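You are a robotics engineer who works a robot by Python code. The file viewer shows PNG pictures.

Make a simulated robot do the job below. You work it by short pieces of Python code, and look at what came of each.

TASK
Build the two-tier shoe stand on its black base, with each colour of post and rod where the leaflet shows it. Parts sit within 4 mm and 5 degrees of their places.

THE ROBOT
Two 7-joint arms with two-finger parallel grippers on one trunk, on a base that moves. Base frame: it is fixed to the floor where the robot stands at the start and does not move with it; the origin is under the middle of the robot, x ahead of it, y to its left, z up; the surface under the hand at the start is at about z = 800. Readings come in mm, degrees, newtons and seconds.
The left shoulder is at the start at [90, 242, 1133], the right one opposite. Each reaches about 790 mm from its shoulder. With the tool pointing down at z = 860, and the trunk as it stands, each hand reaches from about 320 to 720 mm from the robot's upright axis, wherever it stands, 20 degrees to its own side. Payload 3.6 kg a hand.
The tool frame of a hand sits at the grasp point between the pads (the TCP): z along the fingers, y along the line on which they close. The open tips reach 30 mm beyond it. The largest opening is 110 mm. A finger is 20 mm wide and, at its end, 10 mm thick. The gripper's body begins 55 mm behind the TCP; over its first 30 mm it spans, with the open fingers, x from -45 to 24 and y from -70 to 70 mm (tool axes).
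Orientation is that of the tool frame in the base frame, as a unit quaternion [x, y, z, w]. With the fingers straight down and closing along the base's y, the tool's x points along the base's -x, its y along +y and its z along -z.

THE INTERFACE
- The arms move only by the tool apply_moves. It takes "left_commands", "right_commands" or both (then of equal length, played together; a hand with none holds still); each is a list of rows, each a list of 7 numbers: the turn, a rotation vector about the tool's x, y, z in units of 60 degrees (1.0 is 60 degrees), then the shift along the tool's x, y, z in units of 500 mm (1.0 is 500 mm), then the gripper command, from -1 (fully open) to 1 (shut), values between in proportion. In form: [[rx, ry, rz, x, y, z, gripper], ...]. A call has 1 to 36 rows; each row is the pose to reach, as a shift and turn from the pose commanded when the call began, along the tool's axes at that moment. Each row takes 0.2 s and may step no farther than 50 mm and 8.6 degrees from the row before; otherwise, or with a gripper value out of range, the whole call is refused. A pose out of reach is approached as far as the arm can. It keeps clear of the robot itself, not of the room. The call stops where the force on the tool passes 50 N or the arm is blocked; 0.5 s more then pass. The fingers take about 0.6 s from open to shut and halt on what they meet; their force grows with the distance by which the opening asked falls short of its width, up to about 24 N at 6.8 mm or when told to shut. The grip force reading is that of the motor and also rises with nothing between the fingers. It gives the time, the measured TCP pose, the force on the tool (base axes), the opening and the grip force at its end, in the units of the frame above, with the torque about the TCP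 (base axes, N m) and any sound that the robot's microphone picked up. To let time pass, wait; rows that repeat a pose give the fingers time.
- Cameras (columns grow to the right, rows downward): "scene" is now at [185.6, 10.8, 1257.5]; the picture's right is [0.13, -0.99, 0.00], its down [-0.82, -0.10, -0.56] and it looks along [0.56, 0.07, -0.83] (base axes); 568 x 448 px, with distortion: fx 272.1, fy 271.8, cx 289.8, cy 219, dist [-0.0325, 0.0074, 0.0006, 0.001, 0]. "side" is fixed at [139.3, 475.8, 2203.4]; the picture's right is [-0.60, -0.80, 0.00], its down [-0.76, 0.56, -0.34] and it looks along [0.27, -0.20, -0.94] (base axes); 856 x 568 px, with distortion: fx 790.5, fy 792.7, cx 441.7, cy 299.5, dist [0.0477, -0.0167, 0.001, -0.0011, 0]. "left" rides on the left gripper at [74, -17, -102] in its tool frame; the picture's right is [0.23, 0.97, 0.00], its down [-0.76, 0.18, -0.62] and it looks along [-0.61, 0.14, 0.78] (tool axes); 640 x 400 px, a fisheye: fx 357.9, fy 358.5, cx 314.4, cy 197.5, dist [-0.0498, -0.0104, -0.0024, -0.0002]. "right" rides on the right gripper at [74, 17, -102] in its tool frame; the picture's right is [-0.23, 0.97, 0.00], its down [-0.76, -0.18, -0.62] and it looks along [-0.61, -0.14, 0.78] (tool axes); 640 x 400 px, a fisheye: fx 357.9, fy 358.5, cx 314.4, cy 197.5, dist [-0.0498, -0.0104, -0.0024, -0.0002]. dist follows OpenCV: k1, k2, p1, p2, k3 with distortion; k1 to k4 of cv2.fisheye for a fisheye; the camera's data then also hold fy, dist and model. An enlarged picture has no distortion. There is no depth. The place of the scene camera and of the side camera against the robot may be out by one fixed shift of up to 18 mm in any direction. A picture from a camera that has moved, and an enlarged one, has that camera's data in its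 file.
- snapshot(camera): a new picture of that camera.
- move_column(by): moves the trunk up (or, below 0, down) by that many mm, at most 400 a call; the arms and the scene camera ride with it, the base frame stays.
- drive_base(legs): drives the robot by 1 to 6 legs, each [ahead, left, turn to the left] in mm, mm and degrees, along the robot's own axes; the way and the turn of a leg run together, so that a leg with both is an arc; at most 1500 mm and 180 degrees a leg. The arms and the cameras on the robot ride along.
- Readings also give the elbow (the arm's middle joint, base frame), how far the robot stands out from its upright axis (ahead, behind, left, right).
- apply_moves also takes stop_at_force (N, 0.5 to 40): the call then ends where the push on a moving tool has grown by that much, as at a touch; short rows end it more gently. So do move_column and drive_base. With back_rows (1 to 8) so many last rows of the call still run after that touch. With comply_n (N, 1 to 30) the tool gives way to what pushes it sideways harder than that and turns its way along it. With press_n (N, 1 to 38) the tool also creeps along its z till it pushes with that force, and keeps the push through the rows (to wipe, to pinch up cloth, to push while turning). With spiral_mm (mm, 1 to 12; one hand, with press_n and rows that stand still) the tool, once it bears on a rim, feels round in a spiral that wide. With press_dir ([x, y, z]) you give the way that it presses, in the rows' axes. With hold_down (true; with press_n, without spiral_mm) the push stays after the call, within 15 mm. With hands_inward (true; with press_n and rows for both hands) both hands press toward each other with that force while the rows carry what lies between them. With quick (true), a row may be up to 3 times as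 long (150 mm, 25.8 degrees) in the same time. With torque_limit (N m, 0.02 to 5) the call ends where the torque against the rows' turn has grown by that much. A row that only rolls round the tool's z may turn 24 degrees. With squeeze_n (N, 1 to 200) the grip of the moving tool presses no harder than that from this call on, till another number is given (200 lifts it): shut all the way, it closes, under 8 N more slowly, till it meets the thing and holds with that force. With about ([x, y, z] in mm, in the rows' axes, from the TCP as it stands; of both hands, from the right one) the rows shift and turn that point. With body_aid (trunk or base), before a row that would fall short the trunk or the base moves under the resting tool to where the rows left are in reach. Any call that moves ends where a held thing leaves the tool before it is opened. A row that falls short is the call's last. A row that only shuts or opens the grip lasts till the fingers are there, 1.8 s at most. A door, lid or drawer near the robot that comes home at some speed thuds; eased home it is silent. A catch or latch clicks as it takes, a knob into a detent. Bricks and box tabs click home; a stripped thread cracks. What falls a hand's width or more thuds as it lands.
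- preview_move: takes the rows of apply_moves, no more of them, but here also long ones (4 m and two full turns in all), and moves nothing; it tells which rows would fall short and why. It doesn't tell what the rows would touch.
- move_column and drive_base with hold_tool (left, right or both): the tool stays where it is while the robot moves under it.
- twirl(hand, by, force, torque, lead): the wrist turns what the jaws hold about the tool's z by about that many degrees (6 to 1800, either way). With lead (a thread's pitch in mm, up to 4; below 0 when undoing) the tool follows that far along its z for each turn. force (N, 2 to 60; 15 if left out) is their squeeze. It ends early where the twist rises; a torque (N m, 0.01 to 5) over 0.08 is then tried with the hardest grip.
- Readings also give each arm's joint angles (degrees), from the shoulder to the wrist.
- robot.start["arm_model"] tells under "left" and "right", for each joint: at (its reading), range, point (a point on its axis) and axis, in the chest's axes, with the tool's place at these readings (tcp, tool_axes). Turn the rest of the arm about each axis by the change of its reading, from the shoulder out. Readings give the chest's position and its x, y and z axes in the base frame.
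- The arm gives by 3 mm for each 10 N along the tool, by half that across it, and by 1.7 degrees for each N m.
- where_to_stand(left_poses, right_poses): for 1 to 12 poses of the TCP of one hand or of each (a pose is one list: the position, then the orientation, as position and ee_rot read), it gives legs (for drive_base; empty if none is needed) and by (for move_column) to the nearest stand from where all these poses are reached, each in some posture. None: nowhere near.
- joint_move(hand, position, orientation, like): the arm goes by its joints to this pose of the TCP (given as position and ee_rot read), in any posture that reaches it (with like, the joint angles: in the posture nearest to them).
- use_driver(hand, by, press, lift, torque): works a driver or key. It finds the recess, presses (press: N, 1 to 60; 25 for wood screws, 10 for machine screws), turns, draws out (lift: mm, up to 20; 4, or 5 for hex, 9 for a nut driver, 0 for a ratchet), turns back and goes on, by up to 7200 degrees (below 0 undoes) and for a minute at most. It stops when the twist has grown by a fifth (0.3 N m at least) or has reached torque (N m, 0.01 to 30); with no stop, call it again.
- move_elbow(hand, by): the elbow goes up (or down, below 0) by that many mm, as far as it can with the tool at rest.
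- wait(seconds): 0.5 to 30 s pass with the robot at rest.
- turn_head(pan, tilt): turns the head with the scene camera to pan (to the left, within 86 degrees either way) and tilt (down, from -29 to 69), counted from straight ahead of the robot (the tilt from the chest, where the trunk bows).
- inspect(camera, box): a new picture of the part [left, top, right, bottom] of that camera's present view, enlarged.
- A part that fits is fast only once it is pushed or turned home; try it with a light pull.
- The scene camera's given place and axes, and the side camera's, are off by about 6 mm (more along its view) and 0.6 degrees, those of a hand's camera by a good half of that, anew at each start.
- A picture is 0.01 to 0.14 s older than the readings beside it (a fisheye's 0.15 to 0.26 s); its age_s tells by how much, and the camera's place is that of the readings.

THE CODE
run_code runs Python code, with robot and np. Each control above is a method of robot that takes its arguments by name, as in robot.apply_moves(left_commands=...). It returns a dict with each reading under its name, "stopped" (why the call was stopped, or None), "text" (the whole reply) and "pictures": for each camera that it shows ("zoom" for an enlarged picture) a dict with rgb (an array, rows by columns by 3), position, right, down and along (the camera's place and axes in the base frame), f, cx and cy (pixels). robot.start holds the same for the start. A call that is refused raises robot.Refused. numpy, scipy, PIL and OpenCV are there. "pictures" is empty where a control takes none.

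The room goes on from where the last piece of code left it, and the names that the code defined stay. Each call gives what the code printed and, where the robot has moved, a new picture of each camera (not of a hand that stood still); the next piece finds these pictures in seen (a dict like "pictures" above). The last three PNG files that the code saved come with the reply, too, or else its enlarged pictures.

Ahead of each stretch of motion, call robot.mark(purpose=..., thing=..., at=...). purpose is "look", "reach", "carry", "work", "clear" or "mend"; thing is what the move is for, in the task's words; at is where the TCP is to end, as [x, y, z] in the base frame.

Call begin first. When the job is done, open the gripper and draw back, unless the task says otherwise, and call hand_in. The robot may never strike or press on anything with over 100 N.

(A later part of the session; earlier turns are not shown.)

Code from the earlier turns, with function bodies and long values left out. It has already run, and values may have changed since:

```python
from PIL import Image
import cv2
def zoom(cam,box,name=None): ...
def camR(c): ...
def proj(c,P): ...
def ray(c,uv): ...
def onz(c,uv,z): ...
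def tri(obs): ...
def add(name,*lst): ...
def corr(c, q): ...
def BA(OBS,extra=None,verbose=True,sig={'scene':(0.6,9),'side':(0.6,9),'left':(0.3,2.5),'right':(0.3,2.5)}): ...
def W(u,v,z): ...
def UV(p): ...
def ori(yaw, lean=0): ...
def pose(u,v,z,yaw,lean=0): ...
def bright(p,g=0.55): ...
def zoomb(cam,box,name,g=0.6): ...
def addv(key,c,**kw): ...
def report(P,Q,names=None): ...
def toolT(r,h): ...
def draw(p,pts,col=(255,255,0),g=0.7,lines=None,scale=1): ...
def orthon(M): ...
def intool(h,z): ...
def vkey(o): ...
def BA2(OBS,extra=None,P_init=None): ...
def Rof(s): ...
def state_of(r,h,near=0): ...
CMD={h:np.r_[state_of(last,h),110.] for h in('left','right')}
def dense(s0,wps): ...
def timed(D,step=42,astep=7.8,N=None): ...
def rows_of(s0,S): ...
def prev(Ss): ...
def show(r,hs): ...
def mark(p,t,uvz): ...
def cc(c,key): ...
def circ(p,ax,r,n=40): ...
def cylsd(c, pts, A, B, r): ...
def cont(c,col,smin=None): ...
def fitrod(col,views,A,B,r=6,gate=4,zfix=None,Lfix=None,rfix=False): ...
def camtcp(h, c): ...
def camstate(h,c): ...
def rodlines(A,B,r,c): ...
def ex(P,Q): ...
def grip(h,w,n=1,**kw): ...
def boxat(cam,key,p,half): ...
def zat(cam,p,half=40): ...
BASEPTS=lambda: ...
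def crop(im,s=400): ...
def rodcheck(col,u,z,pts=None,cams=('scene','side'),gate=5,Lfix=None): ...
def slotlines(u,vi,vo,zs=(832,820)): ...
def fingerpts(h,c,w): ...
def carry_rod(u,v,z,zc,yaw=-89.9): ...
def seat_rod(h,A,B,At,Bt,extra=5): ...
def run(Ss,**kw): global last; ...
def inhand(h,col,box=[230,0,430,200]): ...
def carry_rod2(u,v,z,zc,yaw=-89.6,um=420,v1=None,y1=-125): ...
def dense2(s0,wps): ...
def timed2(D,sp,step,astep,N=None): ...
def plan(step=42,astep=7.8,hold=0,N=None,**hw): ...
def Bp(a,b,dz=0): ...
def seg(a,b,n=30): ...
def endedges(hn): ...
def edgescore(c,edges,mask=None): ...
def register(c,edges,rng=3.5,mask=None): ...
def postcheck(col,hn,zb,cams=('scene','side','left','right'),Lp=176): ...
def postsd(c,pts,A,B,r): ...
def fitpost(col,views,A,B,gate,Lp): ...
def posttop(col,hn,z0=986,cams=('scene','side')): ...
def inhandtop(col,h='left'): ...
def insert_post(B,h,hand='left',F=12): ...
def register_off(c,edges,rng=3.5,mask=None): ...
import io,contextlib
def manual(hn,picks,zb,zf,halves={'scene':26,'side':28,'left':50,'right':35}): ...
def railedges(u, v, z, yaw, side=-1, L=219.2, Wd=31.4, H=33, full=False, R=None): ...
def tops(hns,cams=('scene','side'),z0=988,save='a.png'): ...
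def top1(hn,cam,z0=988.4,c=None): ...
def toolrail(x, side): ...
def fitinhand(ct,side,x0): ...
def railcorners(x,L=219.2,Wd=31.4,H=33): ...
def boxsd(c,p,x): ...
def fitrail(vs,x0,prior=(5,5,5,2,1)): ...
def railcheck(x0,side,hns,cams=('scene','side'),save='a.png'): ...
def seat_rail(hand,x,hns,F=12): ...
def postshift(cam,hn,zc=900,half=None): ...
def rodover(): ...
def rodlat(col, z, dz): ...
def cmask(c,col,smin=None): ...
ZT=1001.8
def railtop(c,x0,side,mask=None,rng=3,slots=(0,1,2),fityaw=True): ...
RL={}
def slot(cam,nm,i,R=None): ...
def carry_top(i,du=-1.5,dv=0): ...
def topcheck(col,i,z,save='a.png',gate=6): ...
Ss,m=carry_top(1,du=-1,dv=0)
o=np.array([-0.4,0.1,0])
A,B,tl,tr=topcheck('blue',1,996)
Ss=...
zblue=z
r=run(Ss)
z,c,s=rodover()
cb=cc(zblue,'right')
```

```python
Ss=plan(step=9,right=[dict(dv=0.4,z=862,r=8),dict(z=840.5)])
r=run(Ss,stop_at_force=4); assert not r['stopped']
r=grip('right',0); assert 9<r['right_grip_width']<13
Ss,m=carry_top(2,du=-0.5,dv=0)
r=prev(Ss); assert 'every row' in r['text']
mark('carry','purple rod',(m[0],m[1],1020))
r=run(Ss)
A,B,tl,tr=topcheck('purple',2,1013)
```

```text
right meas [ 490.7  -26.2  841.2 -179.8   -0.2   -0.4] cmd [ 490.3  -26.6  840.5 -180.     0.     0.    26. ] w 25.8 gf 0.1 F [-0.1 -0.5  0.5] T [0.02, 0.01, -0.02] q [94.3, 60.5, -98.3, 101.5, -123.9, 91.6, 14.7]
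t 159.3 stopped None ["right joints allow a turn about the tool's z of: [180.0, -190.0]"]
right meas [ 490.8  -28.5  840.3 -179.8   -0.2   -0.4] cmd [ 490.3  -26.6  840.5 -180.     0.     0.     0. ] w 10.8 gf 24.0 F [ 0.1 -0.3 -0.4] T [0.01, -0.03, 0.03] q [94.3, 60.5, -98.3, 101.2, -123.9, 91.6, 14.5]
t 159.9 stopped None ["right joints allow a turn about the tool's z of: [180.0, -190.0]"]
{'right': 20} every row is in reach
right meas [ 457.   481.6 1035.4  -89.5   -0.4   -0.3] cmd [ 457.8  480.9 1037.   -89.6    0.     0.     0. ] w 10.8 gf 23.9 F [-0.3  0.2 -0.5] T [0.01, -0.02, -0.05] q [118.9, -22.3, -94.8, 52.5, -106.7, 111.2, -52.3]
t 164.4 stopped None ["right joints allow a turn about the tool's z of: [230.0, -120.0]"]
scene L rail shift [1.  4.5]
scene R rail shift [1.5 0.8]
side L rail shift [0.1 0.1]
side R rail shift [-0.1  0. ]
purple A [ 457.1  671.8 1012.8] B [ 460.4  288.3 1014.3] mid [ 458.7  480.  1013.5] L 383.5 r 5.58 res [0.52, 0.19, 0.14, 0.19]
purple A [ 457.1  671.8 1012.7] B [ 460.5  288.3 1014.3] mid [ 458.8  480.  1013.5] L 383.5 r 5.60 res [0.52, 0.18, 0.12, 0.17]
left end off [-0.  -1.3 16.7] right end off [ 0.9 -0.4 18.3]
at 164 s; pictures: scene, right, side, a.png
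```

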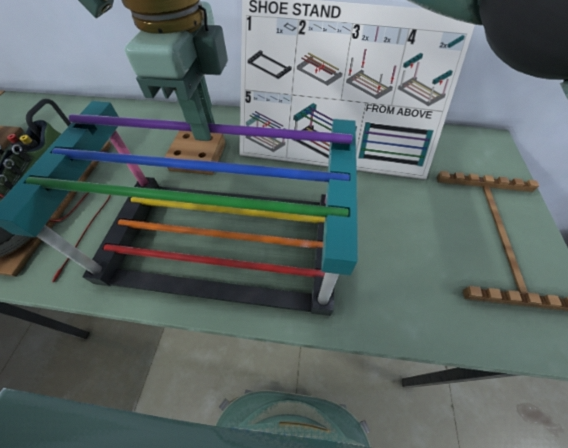

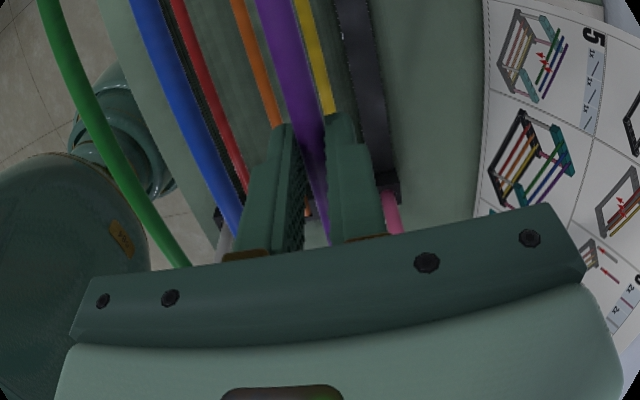

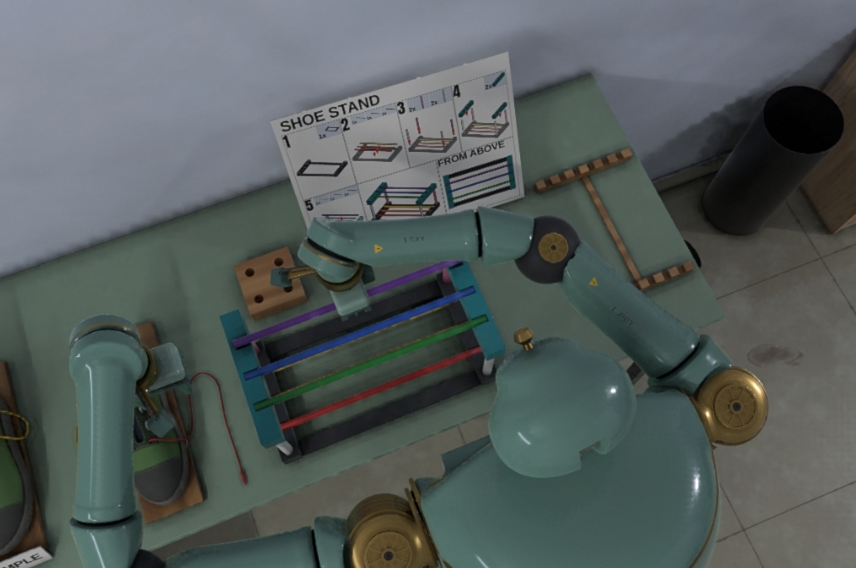

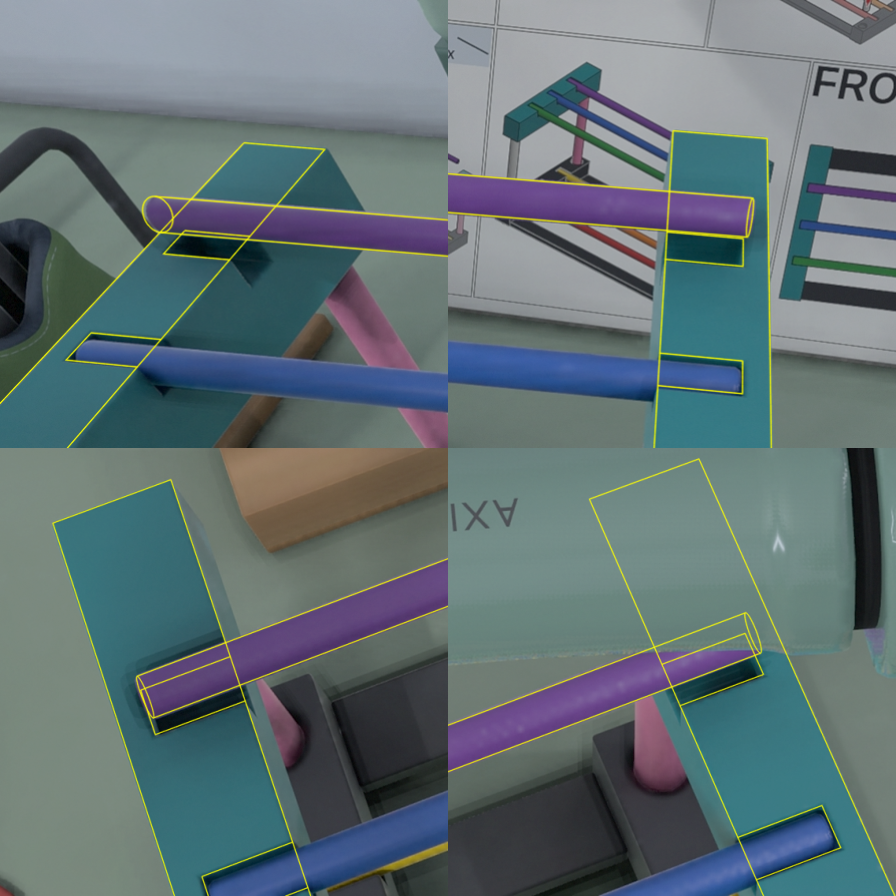

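```python
r=seat_rod('right',A+[0,0.2,0],B+[0,0.2,0],tl,tr)
A,B,tl,tr=topcheck('purple',2,996)
```

```text
corr [ -0.4   0.7 -17.5] -0.131368970063404
right meas [ 456.9  481.1 1020.5  -89.6   -0.3   -0.2] cmd [ 457.4  481.6 1020.5  -89.8    0.     0.     0. ] w 10.8 gf 24.2 F [-0.1 -0.3  0.2] T [0.02, -0.01, -0.02] q [117.2, -22.1, -95.4, 53.5, -107.1, 109.4, -50.7]
t 166.4 stopped stopped in row 8 (right hand): the force on the tool changed by as much as was asked; the commanded pose now lies on the row's line, as far along as the tool got ["right joints allow a turn about the tool's z of: [230.0, -120.0]", "stopped in row 8 (right hand): the force on the tool changed by as much as was asked; the commanded pose now lies on the row's line, as far along as the tool got"]
scene L rail shift [1.3 4.6]
scene R rail shift [2.9 0.9]
side L rail shift [ 0.9 -0. ]
side R rail shift [ 2.1 -0.5]
purple A [457.4 672.3 997.6] B [461.  289.4 995.6] mid [459.2 480.8 996.6] L 382.9 r 5.58 res [0.37, 0.27, 0.2, 0.22]
purple A [457.4 672.5 997.4] B [461.1 288.8 995.6] mid [459.3 480.6 996.5] L 383.8 r 5.61 res [0.39, 0.23, 0.16, 0.19]
left end off [ 0.3 -0.6  1.4] right end off [ 1.5  0.1 -0.4]
at 166 s; pictures: scene, right, side, a.png
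```

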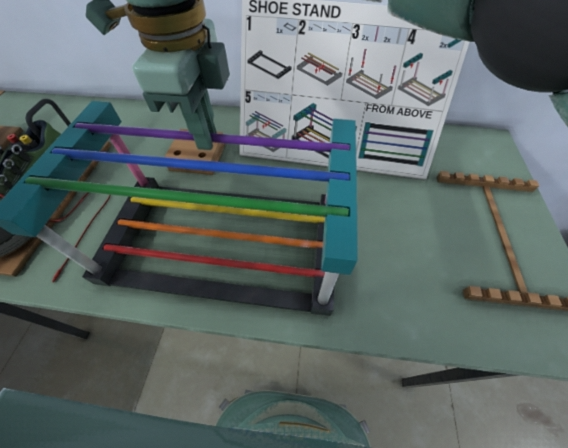

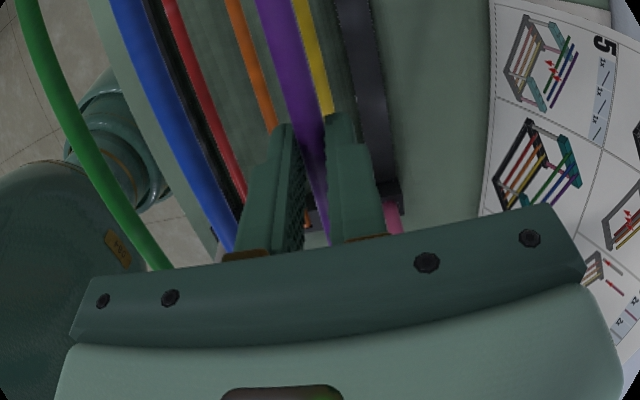

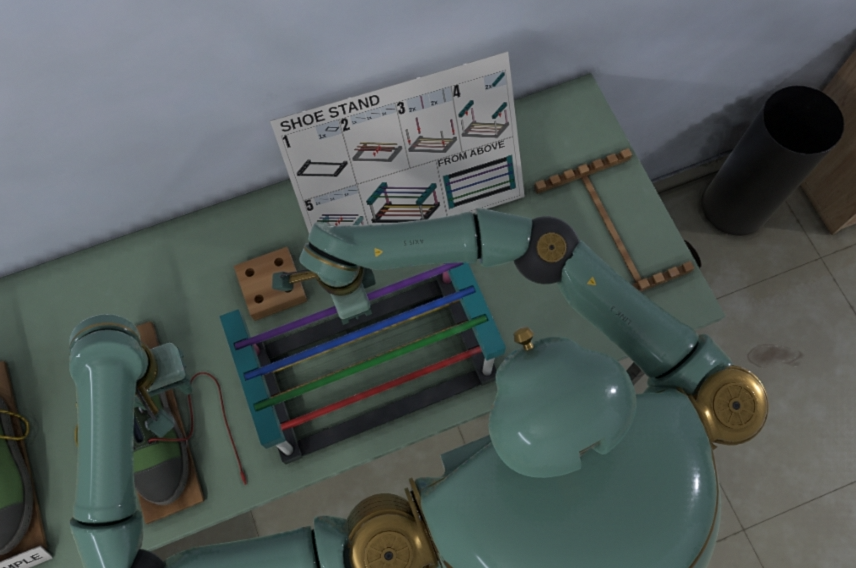

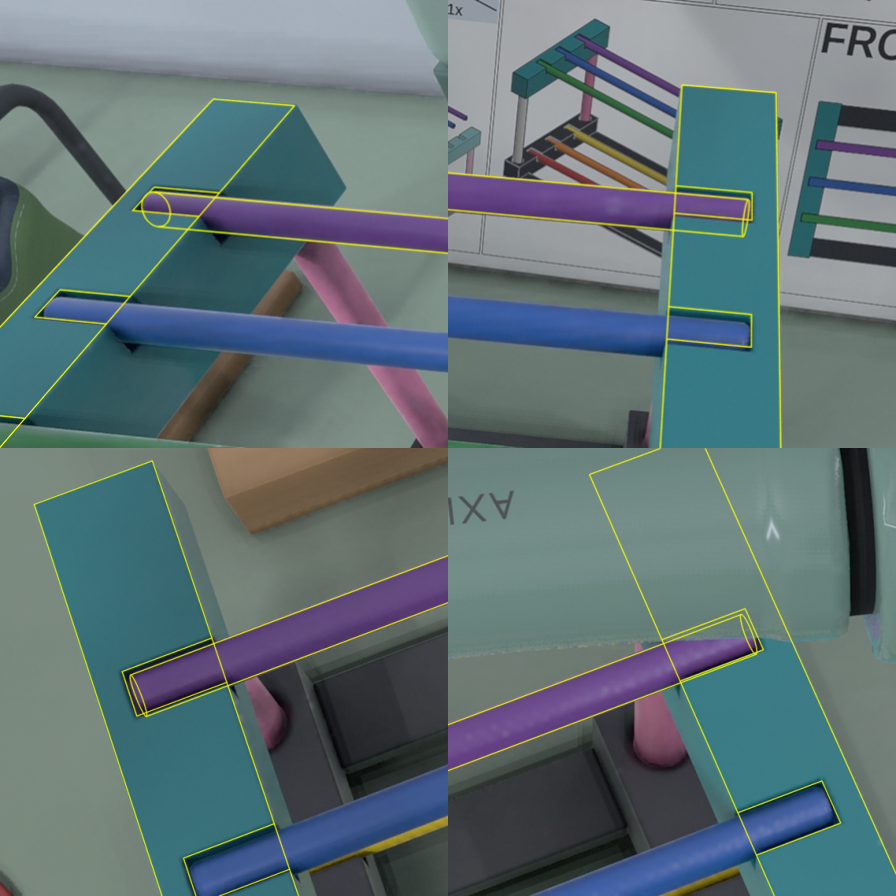

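```python
mark('clear','purple rod',(400,60,1100))
r=grip('right',26)
Ss=plan(right=[dict(z=1085,r=30,sp=0.7),dict(u=400,v=60,z=1100,w=110)],left=[dict(w=110)])
r=prev(Ss); assert 'every row' in r['text']
r=run(Ss)
for cam,half in(('side',78),):
    for nm,side in(('L',-1),('R',1)):
        x0=RL[cam,nm]; c=zat(cam,(x0[0],x0[1],ZT),half); x,E=railtop(c,np.array(x0),side); print(nm,'rail',np.round(x,2).tolist())
for i,col in enumerate(('green','blue','purple')):
    with contextlib.redirect_stdout(io.StringIO()): A,B,tl,tr=topcheck(col,i,996,save='t.png')
    print(col,'left end off',A-tl,'right end off',B-tr)
import os; os.remove('t.png')
zf=zoom('side',[200,215,530,480]); Image.fromarray(bright(zf,0.75)).save('a.png')
zf=zoom('scene',[0,80,380,330]); Image.fromarray(cv2.resize(bright(zf,0.8),None,fx=1.6,fy=1.6,interpolation=cv2.INTER_CUBIC)).save('b.png')
```

```text
right meas [ 457.4  481.2 1019.3  -89.6   -0.3   -0.2] cmd [ 457.4  481.6 1020.5  -89.8    0.     0.    26. ] w 26.0 gf 0.0 F [ 0.6 -0.  -0.4] T [0.0, 0.03, 0.0] q [117.1, -22.1, -95.4, 53.7, -107.2, 109.3, -50.5]
t 167.0 stopped None ["right joints allow a turn about the tool's z of: [230.0, -120.0]"]
{'right': 14, 'left': 14} every row is in reach
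right meas [ 399.9   60.9 1101.   -89.8    0.    -0.2] cmd [ 400.    60.  1100.   -89.8    0.     0.   110. ] w 107.4 gf 0.0 F [-1.   0.6 -0.9] T [-0.01, -0.02, 0.01] q [135.1, 57.4, -97.4, 119.7, -106.8, 123.2, -69.7]
left meas [ 399.4  775.9 1093.5   -0.4   -0.     0.3] cmd [ 400.  775. 1095.    0.    0.    0.  110.] w 109.1 gf 0.0 F [0.4 0.  0.3] T [-0.01, -0.04, 0.0] q [125.7, 82.4, -87.5, 104.1, 164.6, -152.8, 87.9]
t 170.7 stopped None ["left joints allow a turn about the tool's z of: [260.0, -90.0]", "right joints allow a turn about the tool's z of: [260.0, -100.0]"]
L rail [404.87, 665.77, 0.38]
R rail [407.36, 295.58, 0.2]
green left end off [ 1.1  1.4 -1.5] right end off [0.6 0.6 0.5]
blue left end off [ 0.4  1.1 -0.9] right end off [ 0.8 -0.5  0.1]
purple left end off [ 0.9  0.4 -0.9] right end off [ 0.3 -0.1  0.8]
at 171 s; pictures: scene, right, left, side, a.png, b.png
```

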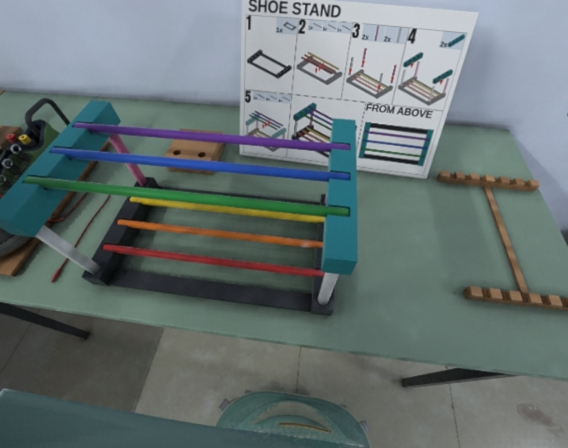

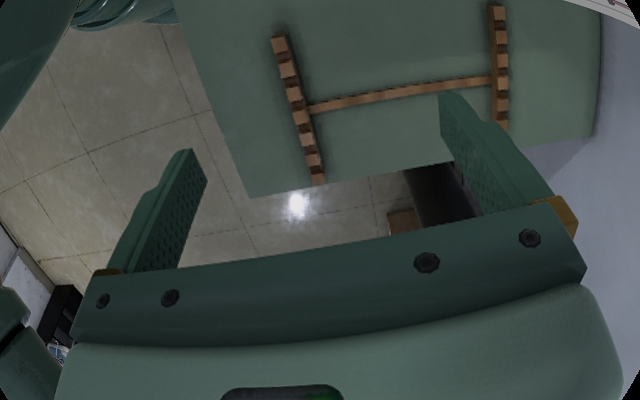

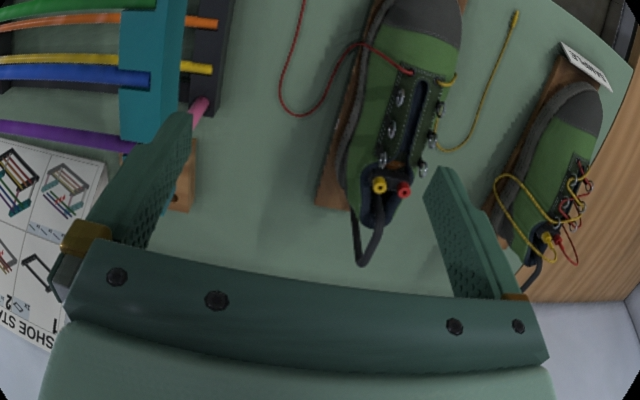

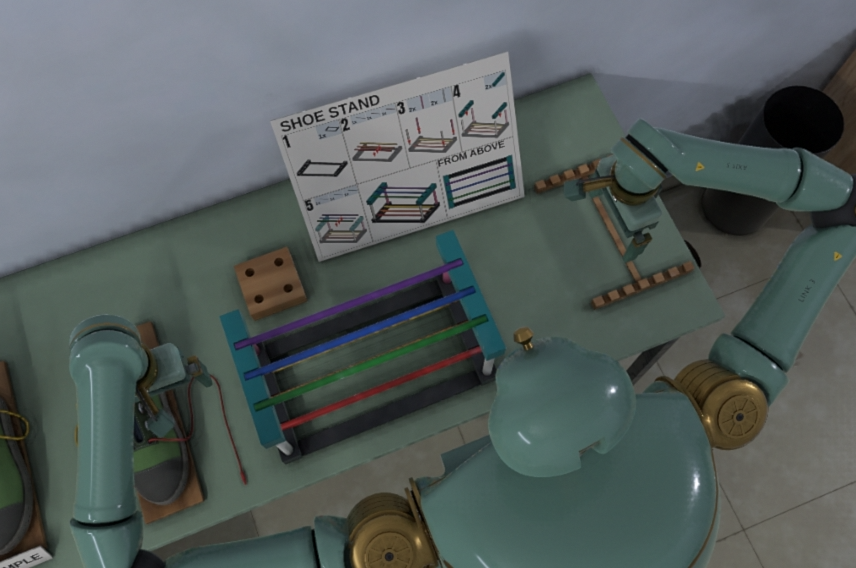

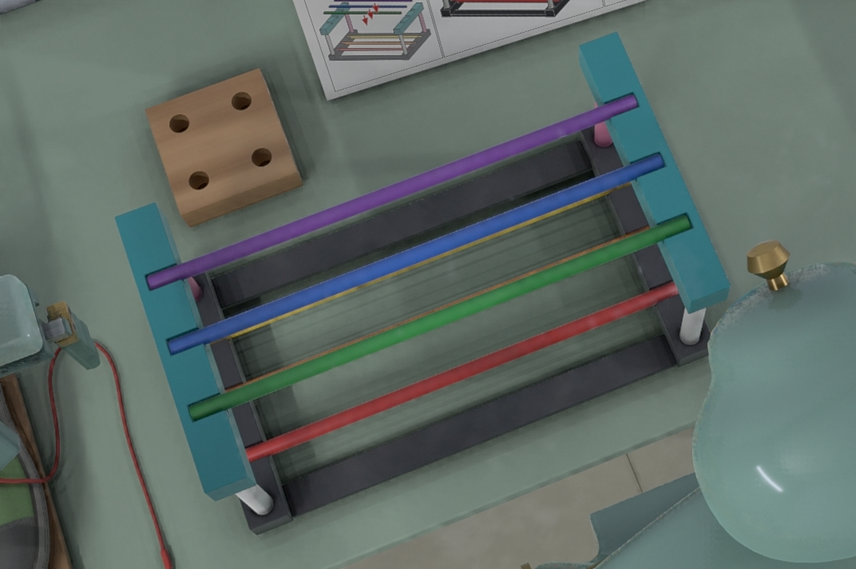

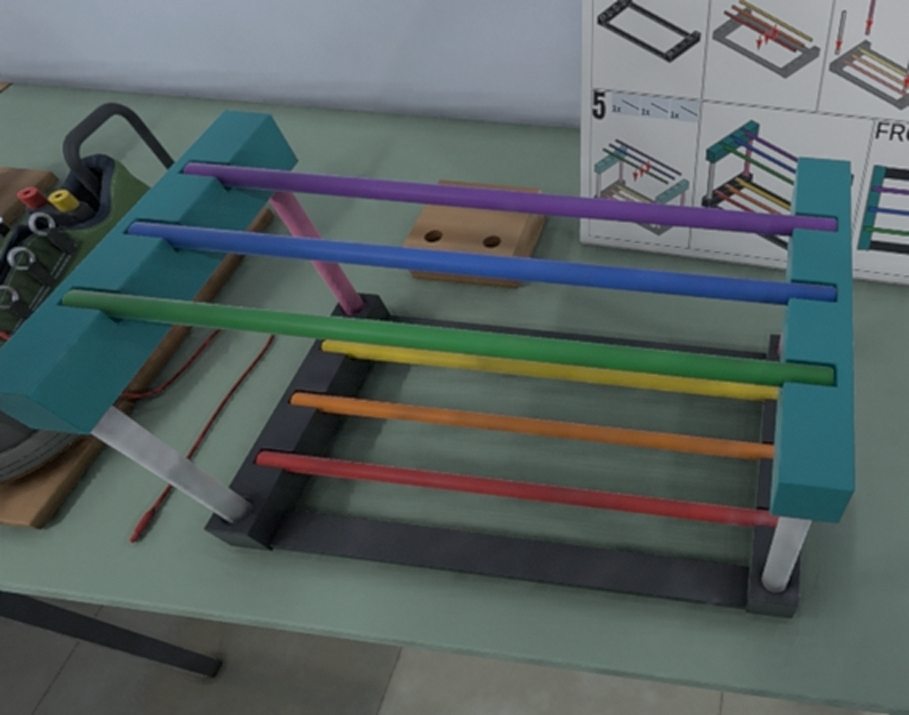

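Request:
hand_in()

```text
Handed in.
```

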